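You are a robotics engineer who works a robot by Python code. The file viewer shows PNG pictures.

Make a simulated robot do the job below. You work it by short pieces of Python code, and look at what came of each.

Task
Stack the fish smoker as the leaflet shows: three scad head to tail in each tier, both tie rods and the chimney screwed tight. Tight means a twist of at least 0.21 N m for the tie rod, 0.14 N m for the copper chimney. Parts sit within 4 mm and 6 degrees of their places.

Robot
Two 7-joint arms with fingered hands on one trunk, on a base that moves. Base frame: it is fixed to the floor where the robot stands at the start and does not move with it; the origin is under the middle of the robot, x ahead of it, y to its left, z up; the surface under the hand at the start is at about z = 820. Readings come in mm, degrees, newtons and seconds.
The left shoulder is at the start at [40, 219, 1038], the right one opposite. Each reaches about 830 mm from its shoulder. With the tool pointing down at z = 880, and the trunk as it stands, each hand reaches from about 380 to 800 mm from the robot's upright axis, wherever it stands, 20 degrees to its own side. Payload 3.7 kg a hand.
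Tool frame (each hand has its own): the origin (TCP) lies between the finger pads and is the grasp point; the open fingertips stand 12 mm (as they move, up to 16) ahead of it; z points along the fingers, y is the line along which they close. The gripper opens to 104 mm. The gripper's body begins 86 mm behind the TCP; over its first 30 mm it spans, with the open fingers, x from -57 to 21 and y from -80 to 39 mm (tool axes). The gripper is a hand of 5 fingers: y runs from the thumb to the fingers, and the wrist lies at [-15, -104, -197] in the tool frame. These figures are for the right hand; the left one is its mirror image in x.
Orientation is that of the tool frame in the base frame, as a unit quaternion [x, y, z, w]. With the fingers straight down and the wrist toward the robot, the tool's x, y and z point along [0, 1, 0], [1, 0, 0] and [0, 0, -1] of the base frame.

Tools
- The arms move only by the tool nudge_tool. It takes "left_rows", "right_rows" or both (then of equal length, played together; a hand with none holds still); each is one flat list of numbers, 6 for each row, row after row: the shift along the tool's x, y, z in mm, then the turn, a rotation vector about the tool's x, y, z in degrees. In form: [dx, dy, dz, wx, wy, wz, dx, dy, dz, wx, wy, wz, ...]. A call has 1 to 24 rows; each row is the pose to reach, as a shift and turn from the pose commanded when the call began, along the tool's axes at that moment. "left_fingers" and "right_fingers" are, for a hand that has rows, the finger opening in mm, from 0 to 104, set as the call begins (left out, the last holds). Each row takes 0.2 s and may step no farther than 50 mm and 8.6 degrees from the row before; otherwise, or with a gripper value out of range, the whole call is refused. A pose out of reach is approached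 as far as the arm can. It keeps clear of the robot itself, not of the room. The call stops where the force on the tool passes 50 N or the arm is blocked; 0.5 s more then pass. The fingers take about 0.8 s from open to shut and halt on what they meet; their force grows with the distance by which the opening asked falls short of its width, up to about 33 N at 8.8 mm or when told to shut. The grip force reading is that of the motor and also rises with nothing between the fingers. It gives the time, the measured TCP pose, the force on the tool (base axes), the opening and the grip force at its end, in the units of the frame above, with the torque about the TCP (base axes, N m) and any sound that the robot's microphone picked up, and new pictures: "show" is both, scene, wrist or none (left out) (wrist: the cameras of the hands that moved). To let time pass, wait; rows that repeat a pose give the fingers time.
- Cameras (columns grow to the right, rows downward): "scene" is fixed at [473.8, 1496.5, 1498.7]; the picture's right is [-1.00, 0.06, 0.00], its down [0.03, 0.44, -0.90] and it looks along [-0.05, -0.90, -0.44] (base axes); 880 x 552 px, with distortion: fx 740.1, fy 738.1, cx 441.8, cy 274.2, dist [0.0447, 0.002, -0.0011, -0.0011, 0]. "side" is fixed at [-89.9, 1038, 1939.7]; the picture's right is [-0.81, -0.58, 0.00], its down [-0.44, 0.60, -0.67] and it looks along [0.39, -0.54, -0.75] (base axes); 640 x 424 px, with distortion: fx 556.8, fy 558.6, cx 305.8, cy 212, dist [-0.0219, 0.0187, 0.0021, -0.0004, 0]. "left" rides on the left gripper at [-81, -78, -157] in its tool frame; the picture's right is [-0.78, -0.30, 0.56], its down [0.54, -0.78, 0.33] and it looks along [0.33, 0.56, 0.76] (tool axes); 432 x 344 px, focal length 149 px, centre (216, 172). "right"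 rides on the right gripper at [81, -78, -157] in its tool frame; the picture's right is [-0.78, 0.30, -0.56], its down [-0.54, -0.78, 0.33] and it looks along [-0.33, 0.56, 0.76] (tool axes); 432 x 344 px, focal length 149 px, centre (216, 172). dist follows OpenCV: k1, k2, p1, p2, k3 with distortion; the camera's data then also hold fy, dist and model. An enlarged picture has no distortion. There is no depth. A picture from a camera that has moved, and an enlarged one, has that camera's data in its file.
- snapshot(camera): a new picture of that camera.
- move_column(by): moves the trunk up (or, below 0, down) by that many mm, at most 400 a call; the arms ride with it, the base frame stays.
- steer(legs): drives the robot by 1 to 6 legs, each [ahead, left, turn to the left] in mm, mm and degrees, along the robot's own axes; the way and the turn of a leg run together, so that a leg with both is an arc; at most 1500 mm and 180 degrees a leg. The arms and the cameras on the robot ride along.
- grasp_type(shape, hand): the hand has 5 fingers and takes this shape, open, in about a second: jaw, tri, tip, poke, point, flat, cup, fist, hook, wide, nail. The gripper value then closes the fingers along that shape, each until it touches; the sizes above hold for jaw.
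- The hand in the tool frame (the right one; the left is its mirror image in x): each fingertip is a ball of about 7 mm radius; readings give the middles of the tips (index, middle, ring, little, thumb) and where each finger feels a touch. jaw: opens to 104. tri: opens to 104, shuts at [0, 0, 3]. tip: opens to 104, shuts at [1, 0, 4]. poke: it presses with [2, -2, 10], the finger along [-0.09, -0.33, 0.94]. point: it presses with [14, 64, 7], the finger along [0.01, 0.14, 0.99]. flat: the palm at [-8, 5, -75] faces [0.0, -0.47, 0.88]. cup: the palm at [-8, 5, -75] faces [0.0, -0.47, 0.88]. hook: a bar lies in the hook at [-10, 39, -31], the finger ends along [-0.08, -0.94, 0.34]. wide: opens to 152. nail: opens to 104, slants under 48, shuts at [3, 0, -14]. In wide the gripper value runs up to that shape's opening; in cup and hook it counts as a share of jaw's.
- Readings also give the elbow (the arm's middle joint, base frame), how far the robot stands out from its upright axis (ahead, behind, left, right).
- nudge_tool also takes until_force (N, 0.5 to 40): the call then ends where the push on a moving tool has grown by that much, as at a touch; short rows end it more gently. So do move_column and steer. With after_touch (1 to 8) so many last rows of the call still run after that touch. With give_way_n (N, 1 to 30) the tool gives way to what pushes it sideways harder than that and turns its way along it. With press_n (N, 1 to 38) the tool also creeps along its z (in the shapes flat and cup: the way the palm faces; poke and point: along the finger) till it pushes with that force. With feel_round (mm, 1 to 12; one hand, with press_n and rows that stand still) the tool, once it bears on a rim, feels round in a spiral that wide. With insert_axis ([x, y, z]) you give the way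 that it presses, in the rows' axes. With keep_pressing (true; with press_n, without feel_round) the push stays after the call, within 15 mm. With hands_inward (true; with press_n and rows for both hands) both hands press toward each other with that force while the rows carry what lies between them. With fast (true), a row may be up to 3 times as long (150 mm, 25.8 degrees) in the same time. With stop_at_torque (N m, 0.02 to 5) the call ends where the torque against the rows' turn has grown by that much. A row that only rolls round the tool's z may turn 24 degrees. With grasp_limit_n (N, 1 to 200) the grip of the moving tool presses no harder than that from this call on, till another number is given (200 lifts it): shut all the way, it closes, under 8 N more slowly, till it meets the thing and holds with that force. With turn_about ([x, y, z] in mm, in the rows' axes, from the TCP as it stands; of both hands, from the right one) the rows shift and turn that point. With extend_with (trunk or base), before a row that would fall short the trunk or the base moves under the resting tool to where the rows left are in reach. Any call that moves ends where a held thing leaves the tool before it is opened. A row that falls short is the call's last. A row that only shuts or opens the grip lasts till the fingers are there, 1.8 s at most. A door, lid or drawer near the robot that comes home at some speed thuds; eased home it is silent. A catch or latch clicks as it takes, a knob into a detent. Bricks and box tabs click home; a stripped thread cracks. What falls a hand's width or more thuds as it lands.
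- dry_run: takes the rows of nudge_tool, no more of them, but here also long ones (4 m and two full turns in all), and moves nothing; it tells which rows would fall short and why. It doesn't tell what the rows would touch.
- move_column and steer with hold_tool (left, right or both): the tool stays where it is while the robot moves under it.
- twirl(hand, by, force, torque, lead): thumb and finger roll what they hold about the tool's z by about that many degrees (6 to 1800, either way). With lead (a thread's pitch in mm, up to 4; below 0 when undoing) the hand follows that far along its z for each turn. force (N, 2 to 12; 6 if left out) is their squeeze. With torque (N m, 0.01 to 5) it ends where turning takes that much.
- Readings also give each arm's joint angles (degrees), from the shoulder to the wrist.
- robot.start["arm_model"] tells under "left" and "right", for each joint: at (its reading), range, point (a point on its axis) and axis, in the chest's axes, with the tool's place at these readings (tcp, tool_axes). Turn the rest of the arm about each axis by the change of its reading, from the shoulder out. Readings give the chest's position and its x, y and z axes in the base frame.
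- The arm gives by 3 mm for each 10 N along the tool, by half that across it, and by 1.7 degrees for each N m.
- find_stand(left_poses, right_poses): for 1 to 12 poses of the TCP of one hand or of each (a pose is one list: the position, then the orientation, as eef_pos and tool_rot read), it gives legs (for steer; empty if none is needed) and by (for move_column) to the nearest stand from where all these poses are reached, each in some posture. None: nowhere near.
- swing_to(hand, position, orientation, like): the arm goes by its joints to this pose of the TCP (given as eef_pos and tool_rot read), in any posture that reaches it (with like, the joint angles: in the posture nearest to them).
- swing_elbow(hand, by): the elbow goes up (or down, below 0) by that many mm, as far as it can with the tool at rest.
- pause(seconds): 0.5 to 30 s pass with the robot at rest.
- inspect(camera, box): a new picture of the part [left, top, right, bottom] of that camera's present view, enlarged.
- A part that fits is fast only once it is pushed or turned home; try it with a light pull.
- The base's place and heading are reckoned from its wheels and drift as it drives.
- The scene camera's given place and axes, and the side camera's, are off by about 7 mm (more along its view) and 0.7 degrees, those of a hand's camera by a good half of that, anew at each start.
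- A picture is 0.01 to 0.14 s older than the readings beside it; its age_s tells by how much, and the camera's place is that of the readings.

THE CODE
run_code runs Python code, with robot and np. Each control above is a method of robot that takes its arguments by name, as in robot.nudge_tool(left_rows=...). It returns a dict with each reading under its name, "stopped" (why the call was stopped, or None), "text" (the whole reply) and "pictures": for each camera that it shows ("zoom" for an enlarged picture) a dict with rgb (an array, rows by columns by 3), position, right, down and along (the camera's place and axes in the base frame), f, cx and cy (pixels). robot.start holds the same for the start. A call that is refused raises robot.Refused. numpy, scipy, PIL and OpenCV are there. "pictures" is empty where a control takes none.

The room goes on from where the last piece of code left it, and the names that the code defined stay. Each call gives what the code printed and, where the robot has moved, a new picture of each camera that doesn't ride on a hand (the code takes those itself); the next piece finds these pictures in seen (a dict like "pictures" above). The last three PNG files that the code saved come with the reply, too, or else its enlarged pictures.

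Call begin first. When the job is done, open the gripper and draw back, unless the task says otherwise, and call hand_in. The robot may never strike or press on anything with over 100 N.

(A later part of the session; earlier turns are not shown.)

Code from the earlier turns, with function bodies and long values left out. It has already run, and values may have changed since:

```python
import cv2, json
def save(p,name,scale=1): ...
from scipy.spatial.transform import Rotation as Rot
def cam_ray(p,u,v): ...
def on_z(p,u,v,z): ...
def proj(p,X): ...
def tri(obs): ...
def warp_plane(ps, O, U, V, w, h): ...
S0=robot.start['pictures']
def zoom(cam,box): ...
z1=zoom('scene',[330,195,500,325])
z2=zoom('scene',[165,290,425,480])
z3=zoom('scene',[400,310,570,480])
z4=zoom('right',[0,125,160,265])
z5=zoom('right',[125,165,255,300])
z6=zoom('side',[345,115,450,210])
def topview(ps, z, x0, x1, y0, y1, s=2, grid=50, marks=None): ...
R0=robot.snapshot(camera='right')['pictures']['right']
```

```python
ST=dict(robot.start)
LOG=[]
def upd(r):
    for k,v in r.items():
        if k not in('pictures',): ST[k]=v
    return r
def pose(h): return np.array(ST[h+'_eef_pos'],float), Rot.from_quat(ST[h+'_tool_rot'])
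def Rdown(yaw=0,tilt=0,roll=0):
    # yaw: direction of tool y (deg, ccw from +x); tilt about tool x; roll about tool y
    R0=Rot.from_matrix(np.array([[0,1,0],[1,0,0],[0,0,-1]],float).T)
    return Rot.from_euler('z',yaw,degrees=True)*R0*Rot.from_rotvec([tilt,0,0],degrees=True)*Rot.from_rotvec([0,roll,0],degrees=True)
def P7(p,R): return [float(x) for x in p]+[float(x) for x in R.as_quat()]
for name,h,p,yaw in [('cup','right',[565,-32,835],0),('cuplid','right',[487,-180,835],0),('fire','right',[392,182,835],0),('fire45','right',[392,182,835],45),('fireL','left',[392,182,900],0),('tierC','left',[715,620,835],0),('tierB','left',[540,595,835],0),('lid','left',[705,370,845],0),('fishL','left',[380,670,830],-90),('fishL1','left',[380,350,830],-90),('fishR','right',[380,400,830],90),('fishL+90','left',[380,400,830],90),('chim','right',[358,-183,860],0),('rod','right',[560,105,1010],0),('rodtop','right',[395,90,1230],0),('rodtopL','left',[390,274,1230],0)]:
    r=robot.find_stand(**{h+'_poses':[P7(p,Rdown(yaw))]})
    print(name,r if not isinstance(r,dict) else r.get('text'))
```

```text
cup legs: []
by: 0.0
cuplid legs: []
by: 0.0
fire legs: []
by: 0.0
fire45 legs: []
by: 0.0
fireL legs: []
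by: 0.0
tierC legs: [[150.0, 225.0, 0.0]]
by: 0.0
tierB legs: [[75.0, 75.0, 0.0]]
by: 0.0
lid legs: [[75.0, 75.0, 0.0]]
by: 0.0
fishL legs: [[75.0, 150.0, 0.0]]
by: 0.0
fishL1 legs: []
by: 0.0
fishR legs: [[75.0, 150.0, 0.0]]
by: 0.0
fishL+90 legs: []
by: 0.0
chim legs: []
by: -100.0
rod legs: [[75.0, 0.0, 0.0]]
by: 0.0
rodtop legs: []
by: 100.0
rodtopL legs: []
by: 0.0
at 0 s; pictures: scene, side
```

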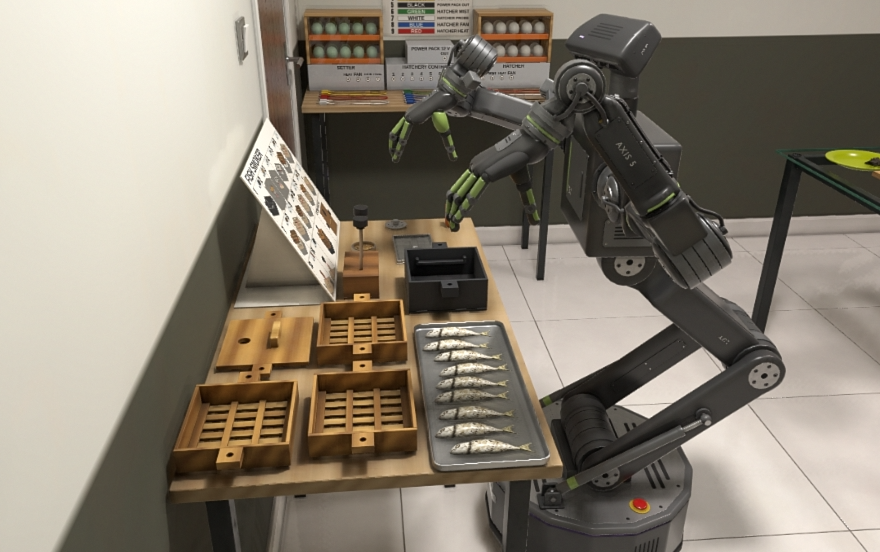

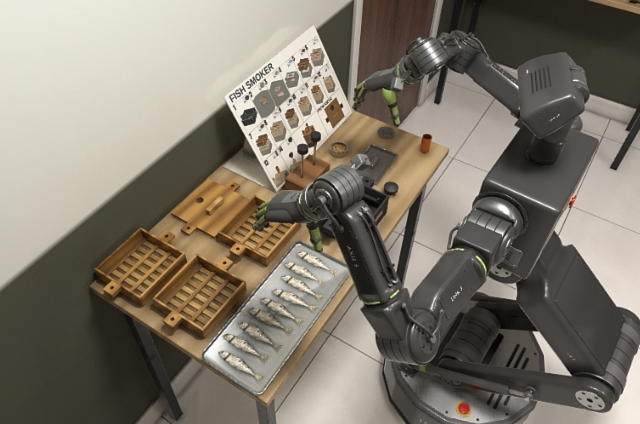

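```python
from scipy.optimize import least_squares
np.set_printoptions(precision=2,suppress=True,linewidth=160)
AM=robot.start['arm_model']
def chest():
    return np.array(ST['chest position'],float), np.array(ST['chest axes'],float).T
def fk(h,q,ch=None):
    m=AM[h]; R=np.eye(3); t=np.zeros(3); pts=[]
    for i in range(7):
        a=np.array(m['axis'][i]);a=a/np.linalg.norm(a);p=np.array(m['point'][i])
        pts.append(R@p+t)
        Ri=Rot.from_rotvec(a*np.radians(q[i]-m['at'][i])).as_matrix()
        t=R@(p-Ri@p)+t; R=R@Ri
    tcp=R@np.array(m['tcp'])+t; Rt=R@np.array(m['tool_axes']).T
    c,C=ch if ch is not None else chest()
    return C@tcp+c, C@Rt, np.array(pts)@C.T+c
def ik(h,p,R,q0,ch=None,w=0.002,margin=3):
    Rm=R.as_matrix(); rg=np.array(AM[h]['range']); lo=rg[:,0]+margin; hi=rg[:,1]-margin
    q0=np.clip(np.array(q0,float),lo+.01,hi-.01)
    def f(q):
        t,Rt,_=fk(h,q,ch)
        return np.r_[t-p, 3*np.degrees(Rot.from_matrix(Rt@Rm.T).as_rotvec()), w*(q-q0)]
    s=least_squares(f,q0,bounds=(lo,hi),max_nfev=60)
    return s.x, np.linalg.norm(s.fun[:6])
def mk_rows(h,wps,step=30,astep=7):
    p0,R0=pose(h); rows=[]; pp,RR=p0,R0
    for p,R in wps:
        p=np.array(p,float); R=RR if R is None else R
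        dv=(RR.inv()*R).as_rotvec()
        n=max(1,int(np.ceil(max(np.linalg.norm(p-pp)/step,np.degrees(np.linalg.norm(dv))/astep))))
        for i in range(1,n+1):
            rows.append((pp+(p-pp)*i/n, RR*Rot.from_rotvec(dv*i/n)))
        pp,RR=p,R
    return rows
def rel(rows,p0,R0):
    out=[]
    for p,R in rows: out+= list(R0.inv().apply(p-p0))+list(np.degrees((R0.inv()*R).as_rotvec()))
    return [float(x) for x in out]
def brief(h):
    p,R=pose(h); M=R.as_matrix()
    return f"{h} p={p} yaw={np.degrees(np.arctan2(M[1,1],M[0,1])):.1f} z={M[:,2].round(3).tolist()} F={ST[h+'_wrist_force']} T={ST[h+'_wrist_torque']} w={ST[h+'_gripper_width']} gf={ST[h+'_finger_force']} q={np.round(ST[h+'_joint angles']).astype(int).tolist()}"
def dry(h,p,R=None):
    p0,R0=pose(h); R=R0 if R is None else R
    r=robot.dry_run(**{h+'_rows':rel([(np.array(p,float),R)],p0,R0)}); return r['text']
def path(h,wps,step=30,astep=7,fingers=None,hold=0,quiet=False,**kw):
    rows=mk_rows(h,wps,step,astep); rows+= [rows[-1]]*hold
    p0,R0=pose(h); r=None
    while rows:
        ch,rows=rows[:24],rows[24:]
        a={h+'_rows':rel(ch,p0,R0)}
        if fingers is not None: a[h+'_fingers']=float(fingers)
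        r=upd(robot.nudge_tool(**a,**kw)); LOG.append(r['text'])
        if r['stopped']: print('STOPPED:',r['stopped']); break
        if 'short' in r['text']: print([l for l in r['text'].split('\n') if 'short' in l]); break
        p0,R0=ch[-1]
    for l in r['text'].split('\n'):
        if 'sound' in l or 'heard' in l: print(l)
    if not quiet: print(brief(h))
    return r
def goto(h,p,R=None,**kw): return path(h,[(p,R)],**kw)
def dmove(h,d,**kw): return goto(h,pose(h)[0]+np.array(d,float),None,**kw)
print(fk('right',ST['right_joint angles'])[0],fk('left',ST['left_joint angles'])[0])
print(dry('right',[425,-60,1000],Rdown(0)))
print(dry('right',[565,-32,835],Rdown(0)))
print(dry('left',[380,600,1100],Rdown(0)))
```

```text
[ 424.33   23.08 1059.91] [ 336.87  487.55 1105.6 ]
every row is in reach
right fingertips at the last pose, as now bent (base frame): [[482.0, -54.0, 998.0], [483.0, -71.0, 997.0], [483.0, -88.0, 1001.0], [481.0, -103.0, 1020.0], [365.0, -60.0, 999.0]]
every row is in reach
right fingertips at the last pose, as now bent (base frame): [[623.0, -26.0, 833.0], [624.0, -43.0, 832.0], [624.0, -60.0, 836.0], [622.0, -75.0, 855.0], [506.0, -32.0, 834.0]]
every row is in reach
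left fingertips at the last pose, as now bent (base frame): [[437.0, 592.0, 1099.0], [438.0, 609.0, 1098.0], [439.0, 626.0, 1102.0], [436.0, 641.0, 1121.0], [320.0, 598.0, 1100.0]]
at 0 s; pictures: scene, side
```

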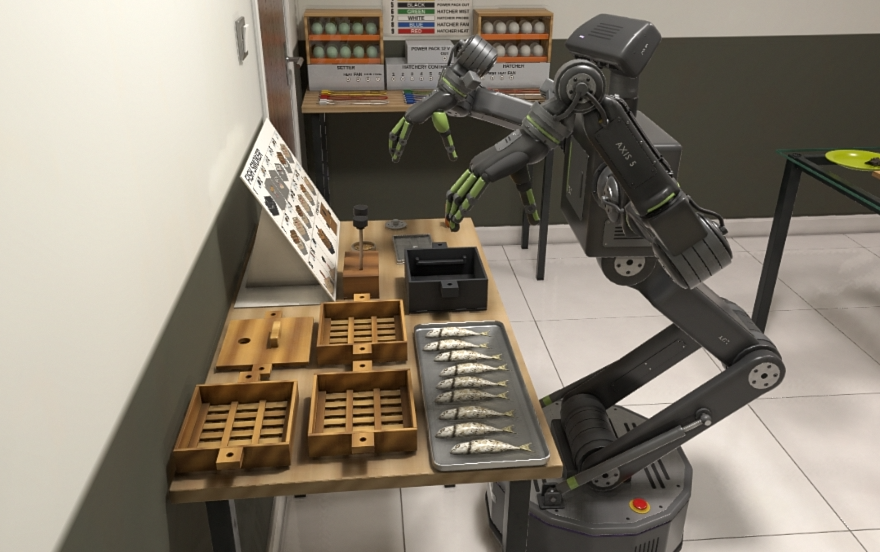

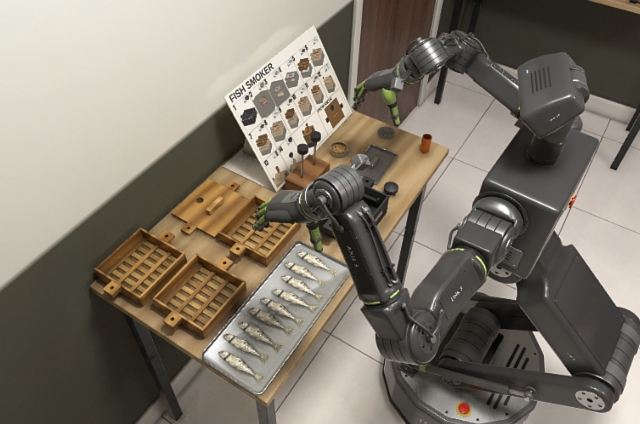

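```python
def tv(p,u,v): # top view px -> obs
    X=np.array([900-v/1.2,750-u/1.2,820]); uv=proj(p,X); return (p,uv[0],uv[1])
sc,sd=S0['scene'],S0['side']
raw={'fbL':[(sc,713,627),(R0,531,604)],'fbR':[(sc,954,617),(sd,867,571),(R0,799,590)],
'aL':[(sc,426,426),(sd,387,402)],'aR':[(sc,658,415),(R0,558,388)],
'bL':[(sc,131,437),(sd,93,414)],'bR':[(sc,362,428),(sd,323,405)],
'cL':[(sc,106,218),(sd,66,199)],'cR':[(sc,337,209),(sd,295,189)],
'lL':[(sc,364,229),(sd,359,221),(R0,335,217)],'lR':[(sc,586,220),(sd,582,212),(R0,563,205)],'lC':[(sc,474,176),(sd,468,167),(R0,446,160)],
'cup':[(sc,959,409),(sd,953,399),(R0,941,392)],'chim':[(sd,1196,630),(R0,1181,648)]}
LM={}
for k,o in raw.items():
    X,e=tri([tv(*a) for a in o]); LM[k]=X; print(k,X,e)
```

```text
fbL [387.58 276.74 881.44] [1.4, 1.4]
fbR [395.89  86.67 880.94] [3.6, 3.2, 3.2]
aL [543.1  447.26 853.85] [2.0, 2.0]
aR [552.4  268.64 856.57] [2.7, 2.7]
bL [533.43 684.72 855.68] [1.0, 1.0]
bR [541.15 498.66 853.88] [1.6, 1.6]
cL [705.69 706.86 857.45] [0.8, 0.8]
cR [713.82 522.29 856.32] [1.5, 1.5]
lL [707.   459.05 831.09] [2.7, 2.2, 1.5]
lR [715.25 274.83 830.8 ] [3.4, 2.0, 2.6]
lC [751.21 369.02 831.66] [3.2, 1.7, 2.2]
cup [560.95 -29.51 832.41] [4.4, 2.4, 4.6]
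chim [ 358.46 -199.7   860.47] [0.5, 0.5]
at 0 s; pictures: none, as the robot has not moved
```

```python
from scipy import ndimage as ndi
from scipy.optimize import minimize
SIZE={'scene':(880,552),'side':(640,424),'left':(432,344),'right':(432,344)}
CAL={c:np.zeros(6) for c in SIZE}  # correction: translation (cam axes), rotvec (cam axes, deg)
def corr(p,c=None):
    c=CAL[p['cam']] if c is None else c
    raw=p.get('raw',p)
    M=np.array([raw['right'],raw['down'],raw['along']]).T
    u,s,vt=np.linalg.svd(M);M=u@vt
    q=dict(raw); q['raw']=raw; q['cam']=p['cam']
    q['position']=np.array(raw['position'])+M@c[:3]
    M2=M@Rot.from_rotvec(c[3:],degrees=True).as_matrix()
    q['right'],q['down'],q['along']=M2.T
    return q
def snap(cam):
    p=robot.snapshot(camera=cam)['pictures'][cam]; p['cam']=cam; return corr(p)
def zoom(cam,box):
    p=robot.inspect(camera=cam,box=[int(round(b)) for b in box])['pictures']['zoom']; p['cam']=cam; return corr(p)
def zoom_at(cam,X,mag=6,base=None):
    base=base or snap(cam); W,H=SIZE[cam]; u,v=proj(base,np.array(X,float))
    if not(0<u<W and 0<v<H): return None
    w,h=W/mag,H/mag
    x0=min(max(u-w/2,0),W-w);y0=min(max(v-h/2,0),H-h)
    return zoom(cam,[x0,y0,x0+w,y0+h])
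def find_circle(p,X,r,search=10,sign=1,dr=0.7,s=6,arc=None):
    L=r+dr+search+3
    img=topview(p,X[2],X[0]-L,X[0]+L,X[1]-L,X[1]+L,s,grid=0)
    g=np.log(img.astype(float).mean(2)+8); g=ndi.gaussian_filter(g,0.25*s)
    gy,gx=np.gradient(g); n=g.shape[0]
    th=np.linspace(0,2*np.pi,72,endpoint=False)
    if arc is not None: th=np.radians(np.linspace(arc[0],arc[1],60))
    cs,sn=-np.sin(th),-np.cos(th)   # th: base angle ccw from +x
    sc0=np.percentile(np.hypot(gx,gy),97)+1e-6
    def score(cu,cv,rr):
        u=np.asarray(cu)[...,None]+rr*s*cs; v=np.asarray(cv)[...,None]+rr*s*sn
        a=ndi.map_coordinates(gx,[v,u],order=1)*cs+ndi.map_coordinates(gy,[v,u],order=1)*sn
        a=a*sign if sign else np.abs(a)
        return np.tanh(a/sc0).mean(-1)
    c=L*s; o=np.arange(-search*s,search*s+1,2.); cu,cv=np.meshgrid(c+o,c+o)
    best=None
    for rr in np.linspace(r-dr,r+dr,3 if dr>0 else 1):
        S=score(cu,cv,rr); i=np.unravel_index(S.argmax(),S.shape)
        if best is None or S[i]>best[0]: best=(S[i],cu[i],cv[i],rr)
    res=minimize(lambda x:-score(x[0],x[1],np.clip(x[2]/s,r-dr,r+dr)),[best[1],best[2],best[3]*s],method='Nelder-Mead',options={'initial_simplex':np.array([best[1],best[2],best[3]*s])+np.array([[0,0,0],[1.5,0,0],[0,1.5,0],[0,0,1.]])})
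    cu,cv,rr=res.x; rr=np.clip(rr/s,r-dr,r+dr)
    Y=np.array([X[0]+L-cv/s,X[1]+L-cu/s,X[2]])
    vis=img.copy(); cv2.circle(vis,(int(cu*16),int(cv*16)),int(rr*s*16),(255,0,0),1,cv2.LINE_AA,4)
    return Y,rr,-res.fun,vis
def sheet(ims,name,n=8,sz=150):
    rows=[]
    ims=[(cv2.resize(i,(sz,sz),interpolation=cv2.INTER_AREA),t) for i,t in ims]
    H=int(np.ceil(len(ims)/n)); out=np.zeros((H*sz,n*sz,3),np.uint8)
    for k,(i,t) in enumerate(ims):
        i=np.ascontiguousarray(i); cv2.putText(i,t,(2,12),0,0.4,(0,255,255),1)
        out[k//n*sz:(k//n+1)*sz,k%n*sz:(k%n+1)*sz]=i
    save(out,name)
RAD={k:4.3 for k in LM}; RAD['lC']=10.5; RAD['chim']=10.5
OBS=[]
def observe(cam,keys,tag,search=10,mag=6):
    b=snap(cam); ims=[]
    for k in keys:
        z=zoom_at(cam,LM[k],mag,b)
        if z is None: continue
        Y,rr,scv,vis=find_circle(z,LM[k],RAD[k],search)
        uv=proj(z,Y)
        OBS.append(dict(k=k,p=z,uv=uv,r=rr,s=scv,tag=tag,i=len(OBS)))
        ims.append((vis,f"{len(OBS)-1} {k} {scv:.2f} r{rr:.1f}"))
    return ims
ks=[k for k in LM if k!='cup']
ims=[]
for cam in ['scene','side','left','right']: ims+=observe(cam,ks,cam+'0')
sheet(ims,'a.png')
```

```text
at 0 s; pictures: a.png
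```

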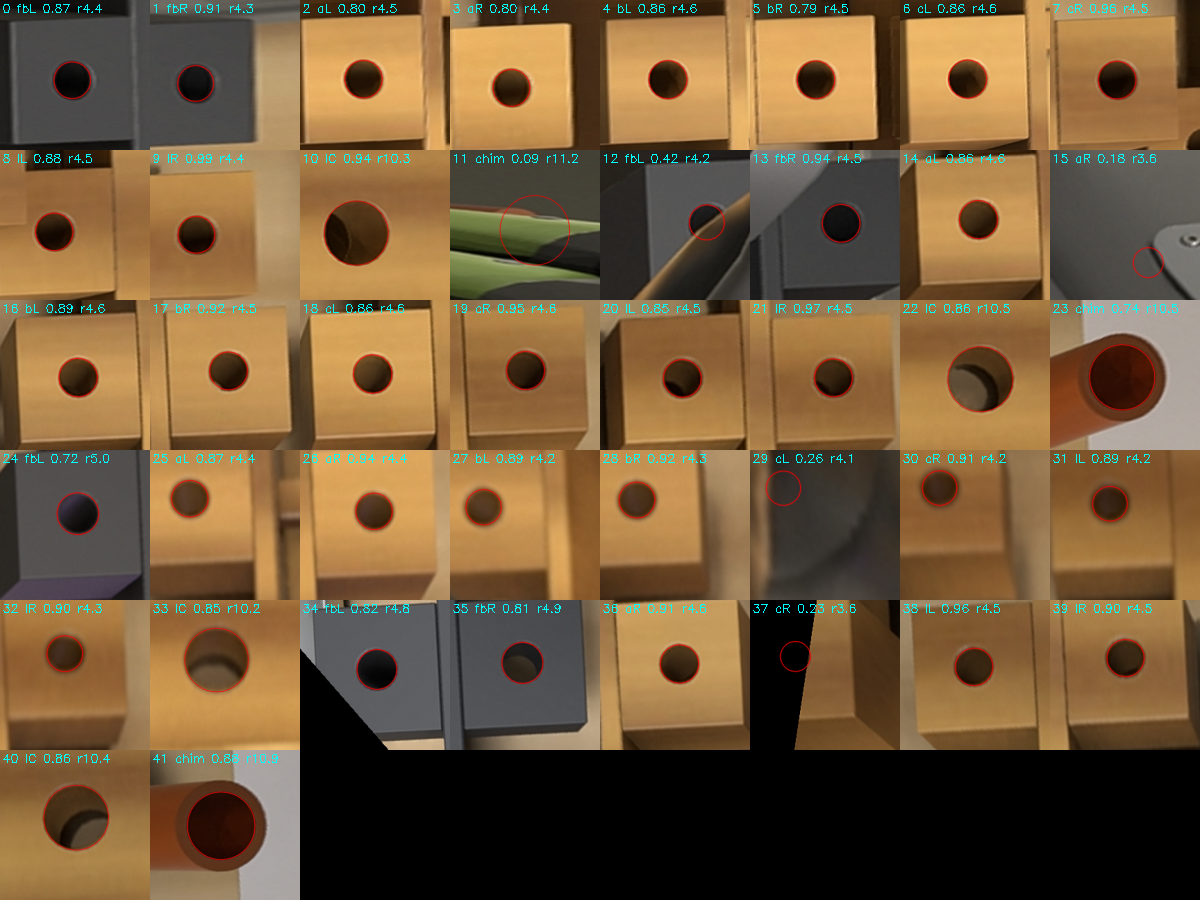

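```python
ims=[]
for i,(p,yaw) in enumerate([([420,-60,1000],0),([420,-20,1000],40),([430,0,1020],70),([420,-120,1000],-25)]):
    t=dry('right',p,Rdown(yaw)).split('\n')[0]; print(t)
    if 'every row' not in t: continue
    goto('right',p,Rdown(yaw),hold=2)
    ims+=observe('right',ks,f'right{i+1}')
sheet(ims,'a.png')
```

```text
every row is in reach
right p=[ 419.8  -60.1 1000.8] yaw=-0.0 z=[-0.003, -0.003, -1.0] F=[-0.4, -0.6, -1.4] T=[-0.01, -0.02, -0.01] w=103.8 gf=0.0 q=[110, 31, -79, 118, 78, -99, 85]
every row is in reach
right p=[ 421.  -21. 1001.] yaw=40.0 z=[0.003, 0.005, -1.0] F=[-0.6, -0.2, 0.0] T=[0.02, -0.04, 0.02] w=103.8 gf=0.1 q=[103, 34, -73, 114, 85, -80, 44]
every row is in reach
right p=[ 429.2    1.4 1020.6] yaw=70.2 z=[0.0, 0.0, -1.0] F=[0.1, 0.4, -1.0] T=[-0.01, -0.03, -0.04] w=103.8 gf=0.1 q=[99, 29, -68, 100, 100, -78, 5]
every row is in reach
right p=[ 419.8 -120.5  997.6] yaw=-25.3 z=[0.003, 0.002, -1.0] F=[0.0, -0.6, 0.1] T=[0.03, 0.03, 0.0] w=103.8 gf=0.1 q=[122, 34, -92, 119, 85, -102, 106]
at 9 s; pictures: scene, side, a.png
```

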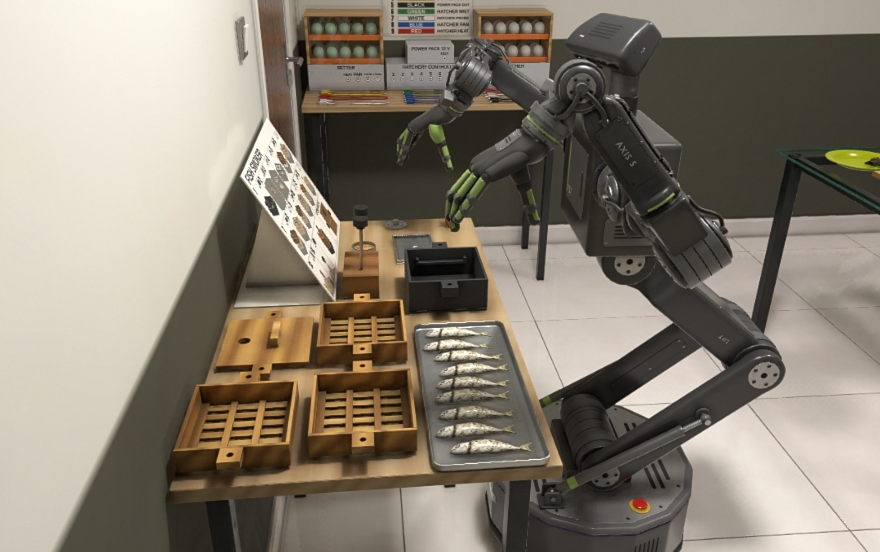

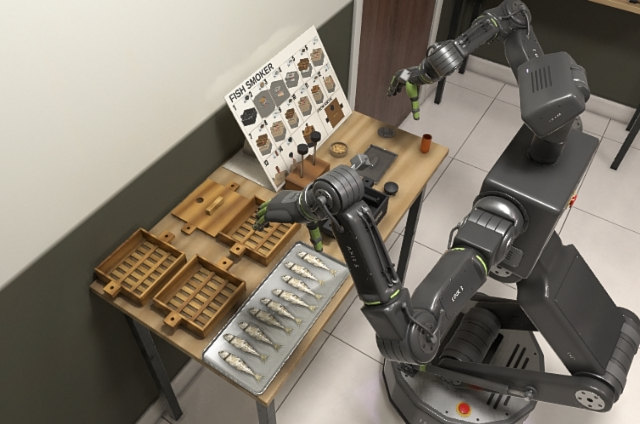

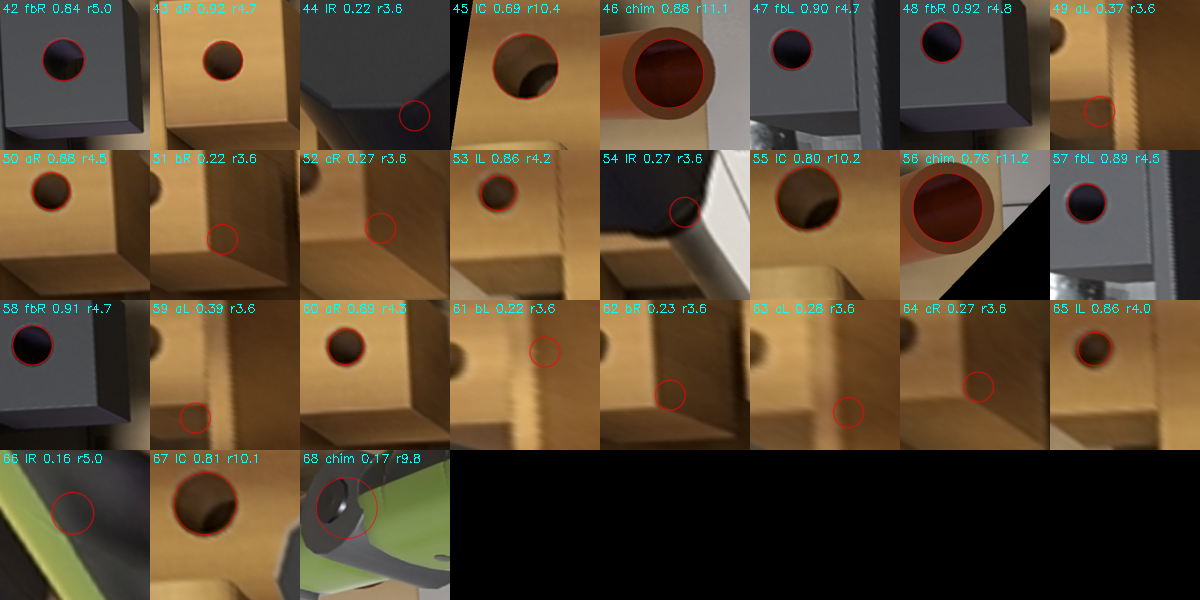

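```python
def bundle(verbose=True,pose_sig=(0.5,0.12)):
    ob=[o for o in OBS if o['s']>0.65 and not o.get('bad')]
    keys=sorted({o['k'] for o in ob}); cams=list(SIZE)
    tags=sorted({o['tag'] for o in ob if o['p']['cam'] in('left','right')})
    x0=np.r_[np.concatenate([LM[k] for k in keys]),np.concatenate([CAL[c] for c in cams]),np.zeros(6*len(tags))]
    nk=3*len(keys)
    def f(x,det=False):
        res=[]
        for o in ob:
            cam=o['p']['cam']; c=x[nk+6*cams.index(cam):][:6].copy()
            if o['tag'] in tags: c=c+x[nk+24+6*tags.index(o['tag']):][:6]
            p=corr(o['p'],c); X=x[3*keys.index(o['k']):][:3]
            d=(X-p['position'])@p['along']
            res.append((proj(p,X)-o['uv'])*d/p['f']/0.25)
        if det: return np.array(res)*0.25
        pri=[]
        for i,c in enumerate(cams):
            s=np.array([5,5,8,.5,.5,.5]) if c in('scene','side') else np.array([3,3,4,.3,.3,.3])
            pri.append(x[nk+6*i:][:6]/s)
        pri.append((x[nk+24:].reshape(-1,6)/np.array([pose_sig[0]]*3+[pose_sig[1]]*3)).ravel())
        return np.r_[np.concatenate(res),np.concatenate(pri)]
    s=least_squares(f,x0,loss='soft_l1',f_scale=2.5,max_nfev=30)
    x=s.x; e=f(x,True); cov=np.linalg.inv(s.jac.T@s.jac); sd=np.sqrt(np.diag(cov))
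    for i,k in enumerate(keys):
        LM[k]=x[3*i:3*i+3]
        if verbose: print(k,LM[k],sd[3*i:3*i+3])
    for i,c in enumerate(cams):
        CAL[c]=x[nk+6*i:][:6].copy()
        if verbose: print(c,CAL[c],sd[nk+6*i:][:6])
    if verbose:
        for i,t in enumerate(tags): print(t,x[nk+24+6*i:][:6])
    print('rms mm',np.sqrt((e**2).mean()),'worst',[(ob[i]['i'],round(float(np.linalg.norm(e[i])),2)) for i in np.argsort(-np.linalg.norm(e,axis=1))[:5]])
bundle(False)
ims=[]
for i,(p,yaw) in enumerate([([420,450,1020],0),([430,450,1000],-45),([430,420,1000],-85),([430,380,1040],25),([450,560,1000],-30)]):
    t=dry('left',p,Rdown(yaw)).split('\n')[0]; print(t)
    if 'every row' not in t: continue
    goto('left',p,Rdown(yaw),hold=2)
    ims+=observe('left',ks,f'left{i+1}')
sheet(ims,'a.png')
bundle()
```

```text
rms mm 0.034838953460805726 worst [(65, 0.1), (53, 0.09), (48, 0.09), (46, 0.08), (55, 0.08)]
every row is in reach
left p=[ 419.4  448.7 1022.6] yaw=0.0 z=[-0.003, 0.006, -1.0] F=[0.5, -0.1, 0.6] T=[0.02, 0.0, 0.01] w=103.7 gf=0.1 q=[-16, 96, 46, 104, 92, -83, 18]
every row is in reach
left p=[430.5 450.9 999.6] yaw=-45.1 z=[0.006, -0.004, -1.0] F=[-0.2, 0.5, 0.0] T=[0.0, 0.01, -0.01] w=103.7 gf=0.1 q=[-26, 102, 43, 84, 124, -80, -41]
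every row is in reach
left p=[ 429.4  419.3 1001. ] yaw=-85.0 z=[-0.004, -0.0, -1.0] F=[0.3, 0.2, 0.3] T=[0.04, 0.0, 0.01] w=103.7 gf=0.1 q=[-42, 115, 49, 70, 143, -96, -80]
every row is in reach
left p=[ 430.4  380.5 1039.3] yaw=25.2 z=[-0.001, 0.003, -1.0] F=[0.2, -0.8, 0.0] T=[0.01, -0.02, 0.02] w=103.7 gf=0.0 q=[-15, 114, 40, 112, 88, -84, 60]
every row is in reach
left p=[451.2 558.5 999.7] yaw=-30.4 z=[0.003, -0.001, -1.0] F=[-0.3, -0.3, -0.4] T=[0.03, 0.0, 0.0] w=103.7 gf=0.2 q=[-30, 106, 40, 62, 126, -79, -47]
aL [542.49 451.36 862.36] [0.63 0.57 2.36]
aR [551.13 267.8  862.61] [0.56 0.51 2.39]
bL [531.35 685.85 861.97] [0.84 0.88 2.37]
bR [540.06 502.26 862.26] [0.66 0.62 2.36]
cL [704.04 709.   862.18] [1.02 1.02 2.42]
cR [712.74 525.49 862.41] [0.87 0.76 2.41]
chim [ 355.49 -176.84  879.49] [0.85 1.2  2.62]
fbL [387.77 275.31 890.32] [0.49 0.5  2.35]
fbR [396.49  91.93 890.6 ] [0.56 0.57 2.39]
lC [751.26 369.28 833.74] [0.88 0.69 2.46]
lL [707.04 459.12 833.54] [0.85 0.7  2.45]
lR [715.75 275.64 833.8 ] [0.82 0.64 2.47]
scene [ 1.06 -3.64 -4.72  0.22 -0.12 -0.55] [2.   2.67 2.81 0.09 0.09 0.1 ]
side [-1.84  1.57  4.77  0.12 -0.06 -0.14] [2.18 2.46 2.8  0.09 0.09 0.09]
left [ 1.27 -2.84 -1.43 -0.29  0.26 -0.04] [1.33 0.89 1.75 0.09 0.08 0.09]
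right [-3.91 -0.89 -1.07 -0.15 -0.01  0.25] [1.4  1.03 1.84 0.09 0.1  0.11]
left0 [-0.11 -0.43  0.75  0.01 -0.   -0.07]
left1 [ 0.51  0.46 -0.15 -0.02  0.13  0.04]
left2 [-0.22  0.39 -0.44  0.02 -0.04  0.03]
left3 [ 0.31 -0.56  0.1  -0.02  0.03  0.03]
left4 [ 0.08  0.01 -0.3  -0.    0.03 -0.04]
left5 [-0.53  0.03  0.1  -0.04 -0.09  0.  ]
right0 [ 0.16 -0.1   0.07  0.04  0.07 -0.02]
right1 [-0.46 -0.24  0.1  -0.02 -0.07  0.08]
right2 [ 0.09  0.4  -0.03 -0.05 -0.02 -0.07]
right3 [ 0.08 -0.07 -0.16  0.01  0.02  0.04]
rms mm 0.05531012131262906 worst [(101, 0.25), (24, 0.16), (73, 0.15), (71, 0.14), (35, 0.14)]
at 21 s; pictures: scene, side, a.png
```

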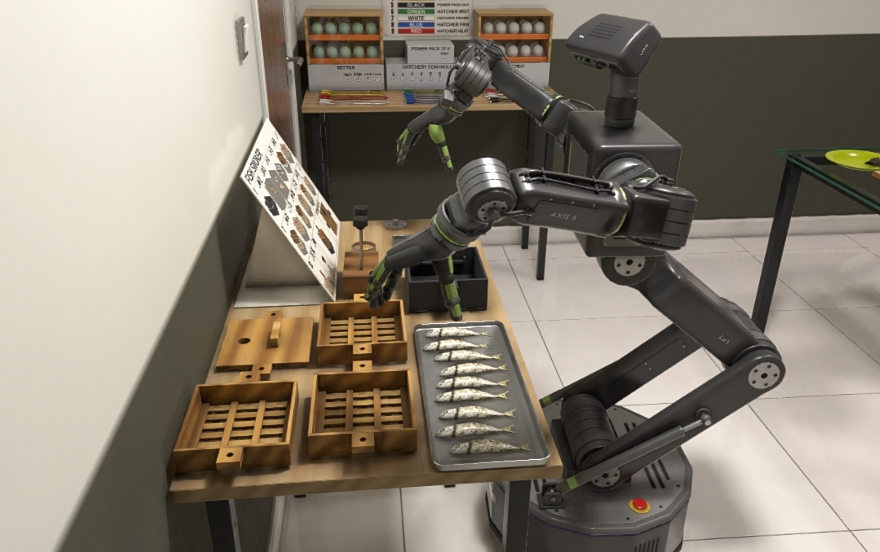

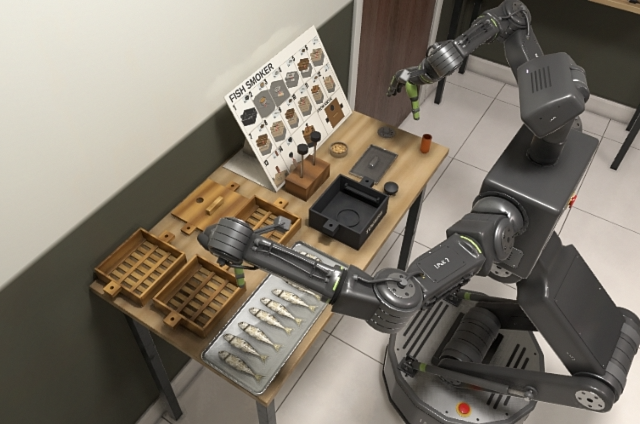

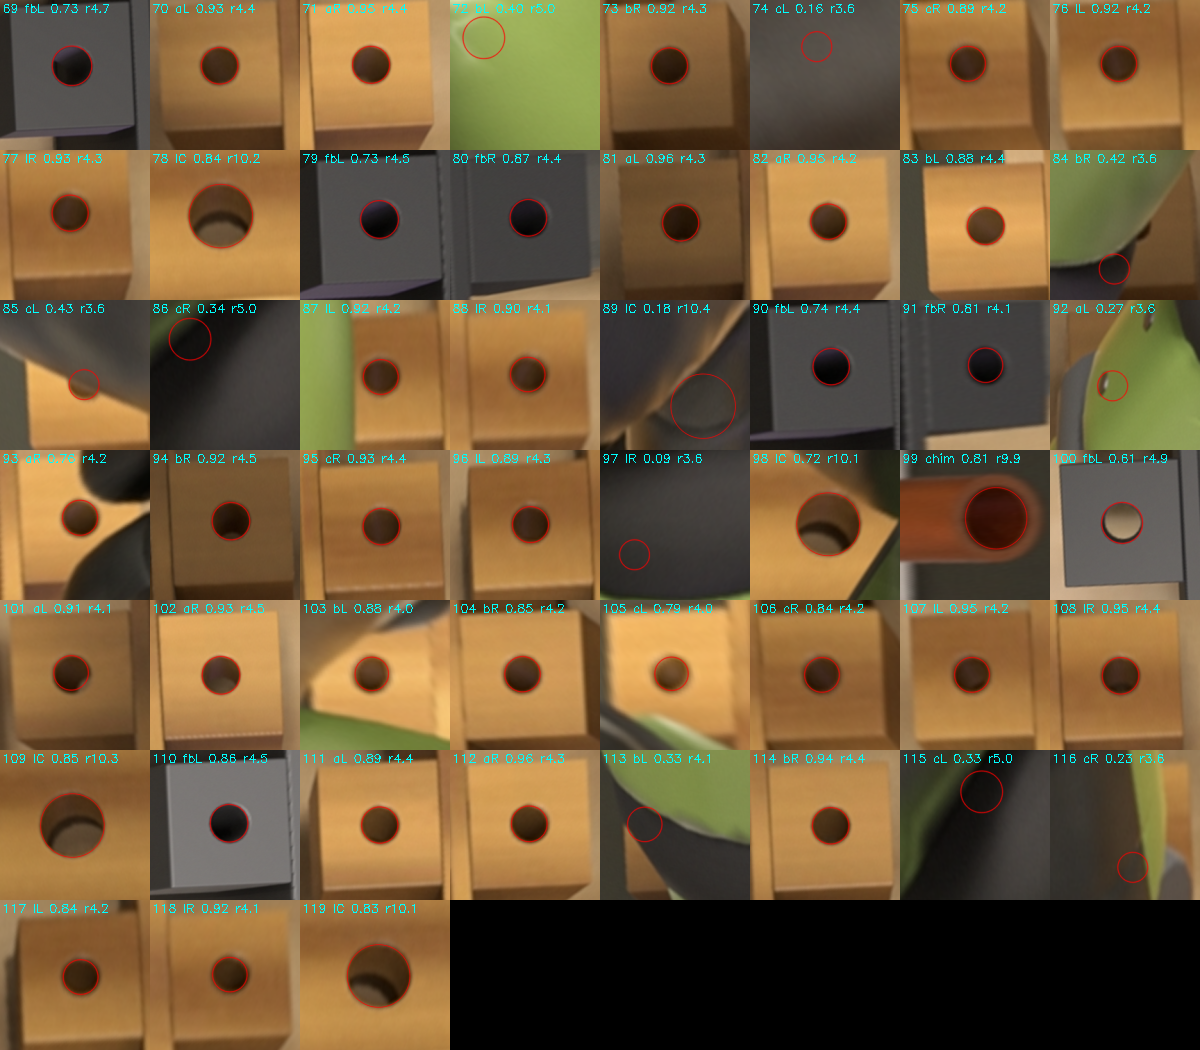

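```python
ims=[]
for i,(p,R) in enumerate([([450,470,1040],Rdown(-20,-30,0)),([450,450,1040],Rdown(-20,0,-25)),([430,450,1040],Rdown(-20,0,25)),([380,520,1100],Rdown(0))]):
    t=dry('left',p,R).split('\n')[0]; print(t,R.as_matrix()[:,2])
    if 'every row' not in t: continue
    goto('left',p,R,hold=2)
    ims+=observe('left',ks,f'leftb{i+1}',search=6)
for i,(p,R) in enumerate([([450,-20,1040],Rdown(20,-30,0)),([430,0,1040],Rdown(30,0,-25)),([430,20,1040],Rdown(30,0,25)),([430,60,1020],Rdown(20))]):
    t=dry('right',p,R).split('\n')[0]; print(t,R.as_matrix()[:,2])
    if 'every row' not in t: continue
    goto('right',p,R,hold=2)
    ims+=observe('right',ks,f'rightb{i+1}',search=6)
sheet(ims,'a.png',n=10,sz=120)
bundle()
```

```text
every row is in reach [ 0.47 -0.17 -0.87]
left p=[ 449.4  471.2 1040. ] yaw=-19.7 z=[0.469, -0.166, -0.867] F=[-0.1, -0.1, -0.4] T=[0.03, -0.01, 0.0] w=103.7 gf=0.0 q=[-12, 78, 48, 100, 102, -63, -16]
every row is in reach [-0.14 -0.4  -0.91]
left p=[ 449.   449.4 1039.4] yaw=-20.4 z=[-0.147, -0.395, -0.907] F=[0.2, 0.2, -0.1] T=[-0.01, 0.03, -0.01] w=103.7 gf=0.1 q=[-29, 109, 41, 69, 139, -81, -18]
every row is in reach [ 0.14  0.4  -0.91]
left p=[ 430.8  451.3 1039.8] yaw=-19.6 z=[0.144, 0.396, -0.907] F=[0.5, 1.1, 0.4] T=[0.01, -0.03, 0.01] w=103.7 gf=0.1 q=[-5, 101, 34, 110, 86, -77, -2]
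every row is in reach [ 0.  0. -1.]
left p=[ 378.9  518.6 1099.9] yaw=-0.0 z=[-0.001, -0.007, -1.0] F=[-0.1, 0.0, -0.4] T=[-0.01, 0.0, -0.02] w=103.7 gf=0.1 q=[3, 101, 37, 87, 99, -93, 3]
every row is in reach [ 0.47  0.17 -0.87]
right p=[ 448.3  -20.5 1040.2] yaw=20.4 z=[0.472, 0.166, -0.866] F=[-0.5, 0.3, 0.1] T=[0.0, 0.04, 0.0] w=104.0 gf=0.0 q=[118, 37, -91, 131, 50, -73, 86]
every row is in reach [ 0.21 -0.37 -0.91]
right p=[ 431.4   -0.5 1040.8] yaw=29.7 z=[0.201, -0.363, -0.91] F=[0.4, -0.5, -0.4] T=[-0.03, 0.02, 0.02] w=104.0 gf=0.0 q=[128, 16, -92, 107, 84, -87, 53]
every row is in reach [-0.21  0.37 -0.91]
right p=[ 430.2   21.2 1041.3] yaw=30.1 z=[-0.206, 0.367, -0.907] F=[-0.4, -0.2, -0.8] T=[-0.02, 0.02, 0.01] w=104.0 gf=0.0 q=[108, 35, -79, 106, 98, -63, 55]
every row is in reach [ 0.  0. -1.]
right p=[ 429.4   59.4 1018.6] yaw=20.0 z=[-0.002, 0.001, -1.0] F=[0.0, 0.6, -0.3] T=[0.01, 0.02, -0.02] w=104.0 gf=0.1 q=[121, 16, -90, 103, 86, -78, 71]
aL [542.51 451.61 862.68] [0.53 0.49 0.73]
aR [551.2  267.92 862.8 ] [0.48 0.43 0.68]
bL [531.47 686.33 862.48] [0.69 0.74 0.85]
bR [540.17 502.54 862.56] [0.56 0.53 0.75]
cL [704.31 709.48 862.64] [0.83 0.82 0.92]
cR [713.   525.78 862.69] [0.71 0.63 0.82]
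chim [ 355.47 -177.67  878.93] [0.71 1.04 1.03]
fbL [387.65 275.4  890.61] [0.44 0.41 0.64]
fbR [396.4   91.85 890.66] [0.49 0.48 0.68]
lC [751.51 369.48 833.88] [0.7  0.57 0.81]
lL [707.23 459.41 833.78] [0.68 0.58 0.81]
lR [715.98 275.76 833.86] [0.65 0.54 0.78]
scene [ 0.69 -4.98 -6.21  0.17 -0.1  -0.57] [1.65 1.84 2.18 0.07 0.07 0.08]
side [-1.83  0.32  3.25  0.07 -0.06 -0.13] [1.89 2.07 2.07 0.08 0.08 0.07]
left [ 0.9  -3.05 -1.95 -0.31  0.26  0.01] [0.49 0.45 0.6  0.07 0.07 0.07]
right [-3.62 -1.05 -1.82 -0.15 -0.01  0.29] [0.53 0.57 0.65 0.07 0.08 0.08]
left0 [-0.11 -0.47  0.67  0.01 -0.03 -0.08]
left1 [ 0.54  0.45 -0.12 -0.02  0.11  0.02]
left2 [-0.19  0.4  -0.44  0.01 -0.04  0.01]
left3 [ 0.36 -0.66  0.14 -0.04  0.06 -0.01]
left4 [ 0.15 -0.02 -0.25  0.01 -0.   -0.05]
left5 [-0.56  0.06  0.03 -0.05 -0.1  -0.01]
leftb1 [-0.11  0.7  -0.04 -0.02 -0.01  0.03]
leftb2 [-0.31 -0.48  0.19  0.11  0.01  0.06]
leftb3 [ 0.11  0.04 -1.02 -0.06 -0.    0.05]
leftb4 [ 0.15 -0.1   0.73  0.    0.04 -0.02]
right0 [ 0.17  0.01  0.41  0.04  0.06 -0.05]
right1 [-0.49 -0.1   0.42 -0.02 -0.06  0.04]
right2 [ 0.05  0.61  0.16 -0.05 -0.03 -0.1 ]
right3 [ 0.02  0.09 -0.13  0.    0.01  0.01]
rightb1 [-0.18 -0.03  0.19  0.   -0.01  0.03]
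rightb2 [ 0.32 -0.18 -0.38 -0.01  0.04  0.09]
rightb3 [-0.72 -0.59 -0.28  0.01 -0.04  0.  ]
rightb4 [ 0.72  0.18 -0.42  0.    0.03  0.03]
rms mm 0.0714868962773115 worst [(152, 0.65), (101, 0.3), (177, 0.21), (154, 0.21), (132, 0.2)]
at 37 s; pictures: scene, side, a.png
```

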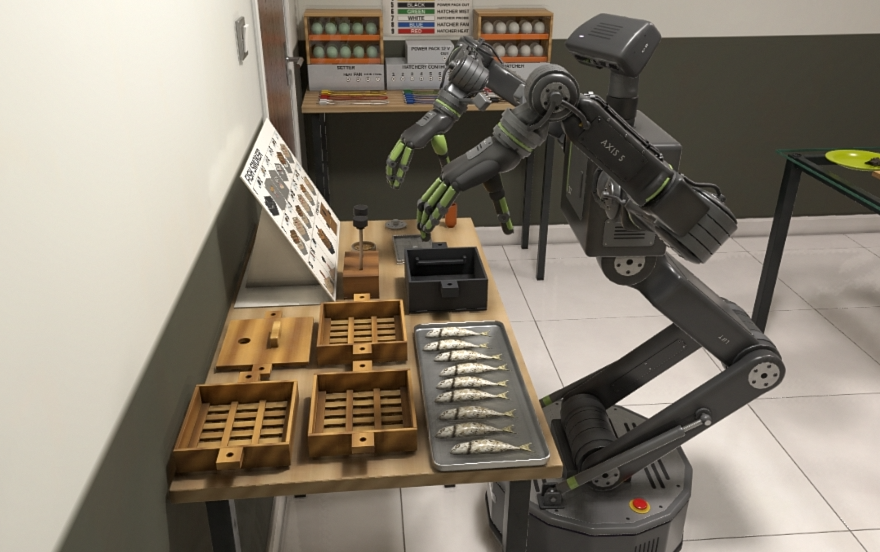

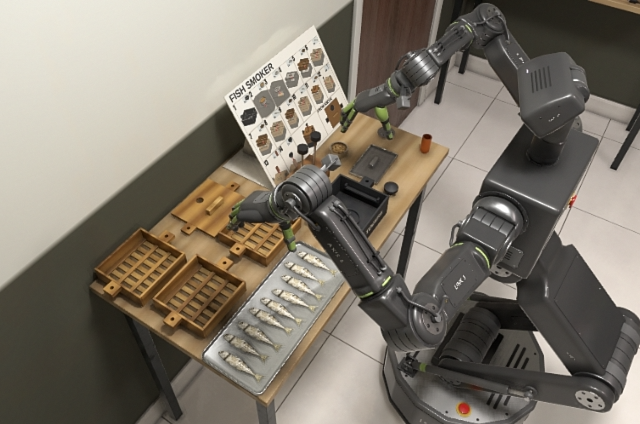

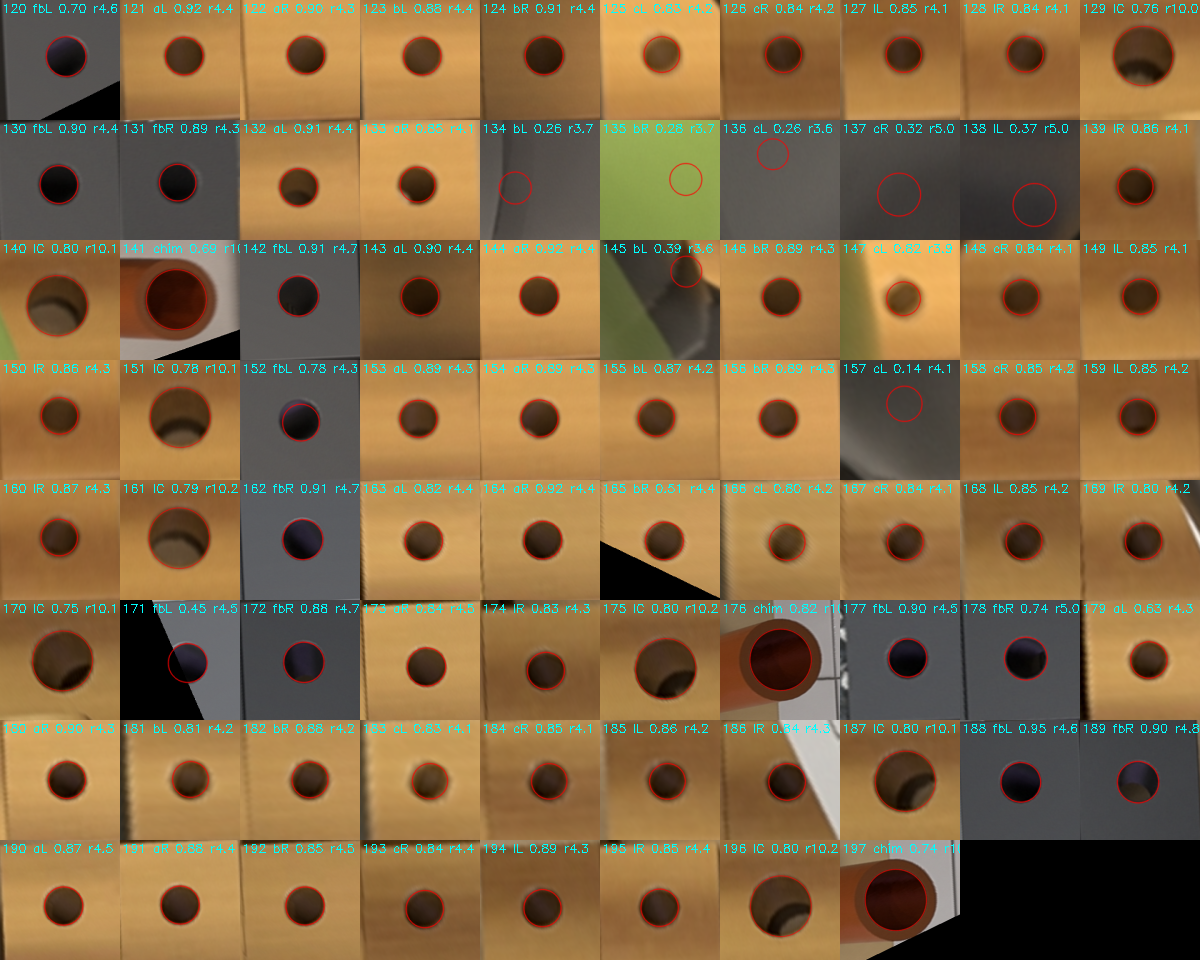

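```python
YAW=2.72
eu=np.array([np.cos(np.radians(YAW)),np.sin(np.radians(YAW)),0]); ev=np.array([-eu[1],eu[0],0]); ez=np.array([0,0,1.])
FB=(LM['fbL']+LM['fbR'])/2; TA=(LM['aL']+LM['aR'])/2; TB=(LM['bL']+LM['bR'])/2; TC=(LM['cL']+LM['cR'])/2; LID=(LM['lL']+LM['lR'])/2
print(FB,TA,TB,TC,LID)
def pview(ps,C,er,eup,hw,hh,s=4,grid=10,lab=(0,0),title=None,alpha=0.22):
    # picture right = er, up = eup ; labels are offsets (+lab)
    C=np.array(C,float); w=int(2*hw*s);h=int(2*hh*s)
    img=np.ascontiguousarray(warp_plane(ps,C-er*hw+eup*hh,er/s,-eup/s,w,h))
    if grid:
        ov=img.copy(); T=[]
        for a in np.arange(np.ceil((lab[0]-hw)/grid)*grid,lab[0]+hw,grid):
            u=int(round((a-lab[0]+hw)*s)); cv2.line(ov,(u,0),(u,h),(0,255,255) if a!=0 else (255,0,0),1); T.append((f'{a:.0f}',(u+1,h-3)))
        for a in np.arange(np.ceil((lab[1]-hh)/grid)*grid,lab[1]+hh,grid):
            v=int(round((hh-(a-lab[1]))*s)); cv2.line(ov,(0,v),(w,v),(0,255,255) if a!=0 else (255,0,0),1); T.append((f'{a:.0f}',(1,v-2)))
        img=cv2.addWeighted(img,1-alpha,ov,alpha,0)
        for t,o in T: cv2.putText(img,t,o,0,0.35,(255,255,0),1)
    if title: cv2.putText(img,title,(30,14),0,0.5,(0,255,0),1)
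    return img
def top(ps,C,hw,hh=None,**k): return pview(ps,C,-ev,eu,hw,hh or hw,**k)   # right = -v
def elev(ps,C,hw,hh=None,**k): return pview(ps,C,-eu,ez,hw,hh or hw,lab=(0,C[2]),**k)   # seen from +y: right = -u
def views(cam,C,rad,base=None):
    base=base or snap(cam); W,H=SIZE[cam]; C=np.array(C,float)
    pts=np.array([C+rad*np.array([a,b,c]) for a in(-1,1) for b in(-1,1) for c in (-.5,.5)])
    uv=proj(base,pts); lo=uv.min(0);hi=uv.max(0); c=(lo+hi)/2; m=max((hi-lo)[0]/W,(hi-lo)[1]/H,1/6); m=min(m,1)
    w,h=W*m,H*m; x0=min(max(c[0]-w/2,0),W-w);y0=min(max(c[1]-h/2,0),H-h)
    return [base,zoom(cam,[x0,y0,x0+w,y0+h])]
def hcat(ims):
    h=max(i.shape[0] for i in ims); return np.hstack([np.pad(i,((0,h-i.shape[0]),(0,4),(0,0))) for i in ims])
def vcat(ims):
    w=max(i.shape[1] for i in ims); return np.vstack([np.pad(i,((0,4),(0,w-i.shape[1]),(0,0))) for i in ims])
def gam(i,g=0.6): return (255*(i/255.)**g).astype(np.uint8)
vr=views('right',FB,95); vs=views('scene',FB,95)
save(hcat([gam(top(vr,FB,110,85,s=3.5,title='rim')),gam(top(vr,[FB[0],FB[1],826],60,60,s=5,title='z826'))]),'a.png')
save(hcat([gam(elev(vs,FB+75*ev-35*ez,85,45,s=4,title='outer wall')),gam(elev(vs,FB-71*ev-35*ez,85,45,s=4,title='far inner wall'))]),'b.png')
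vs=views('scene',TB,95)
save(vcat([hcat([elev(vs,TB+75*ev-20*ez,85,30,s=4,title='outer wall'),elev(vs,TB-71*ev-20*ez,85,30,s=4,title='far inner wall')]),top(vs,TB,110,85,s=3.5)]),'c.png')
```

```text
[392.03 183.63 890.64] [546.85 359.77 862.74] [535.82 594.43 862.52] [708.66 617.63 862.67] [711.6  367.58 833.82]
at 37 s; pictures: a.png, b.png, c.png
```

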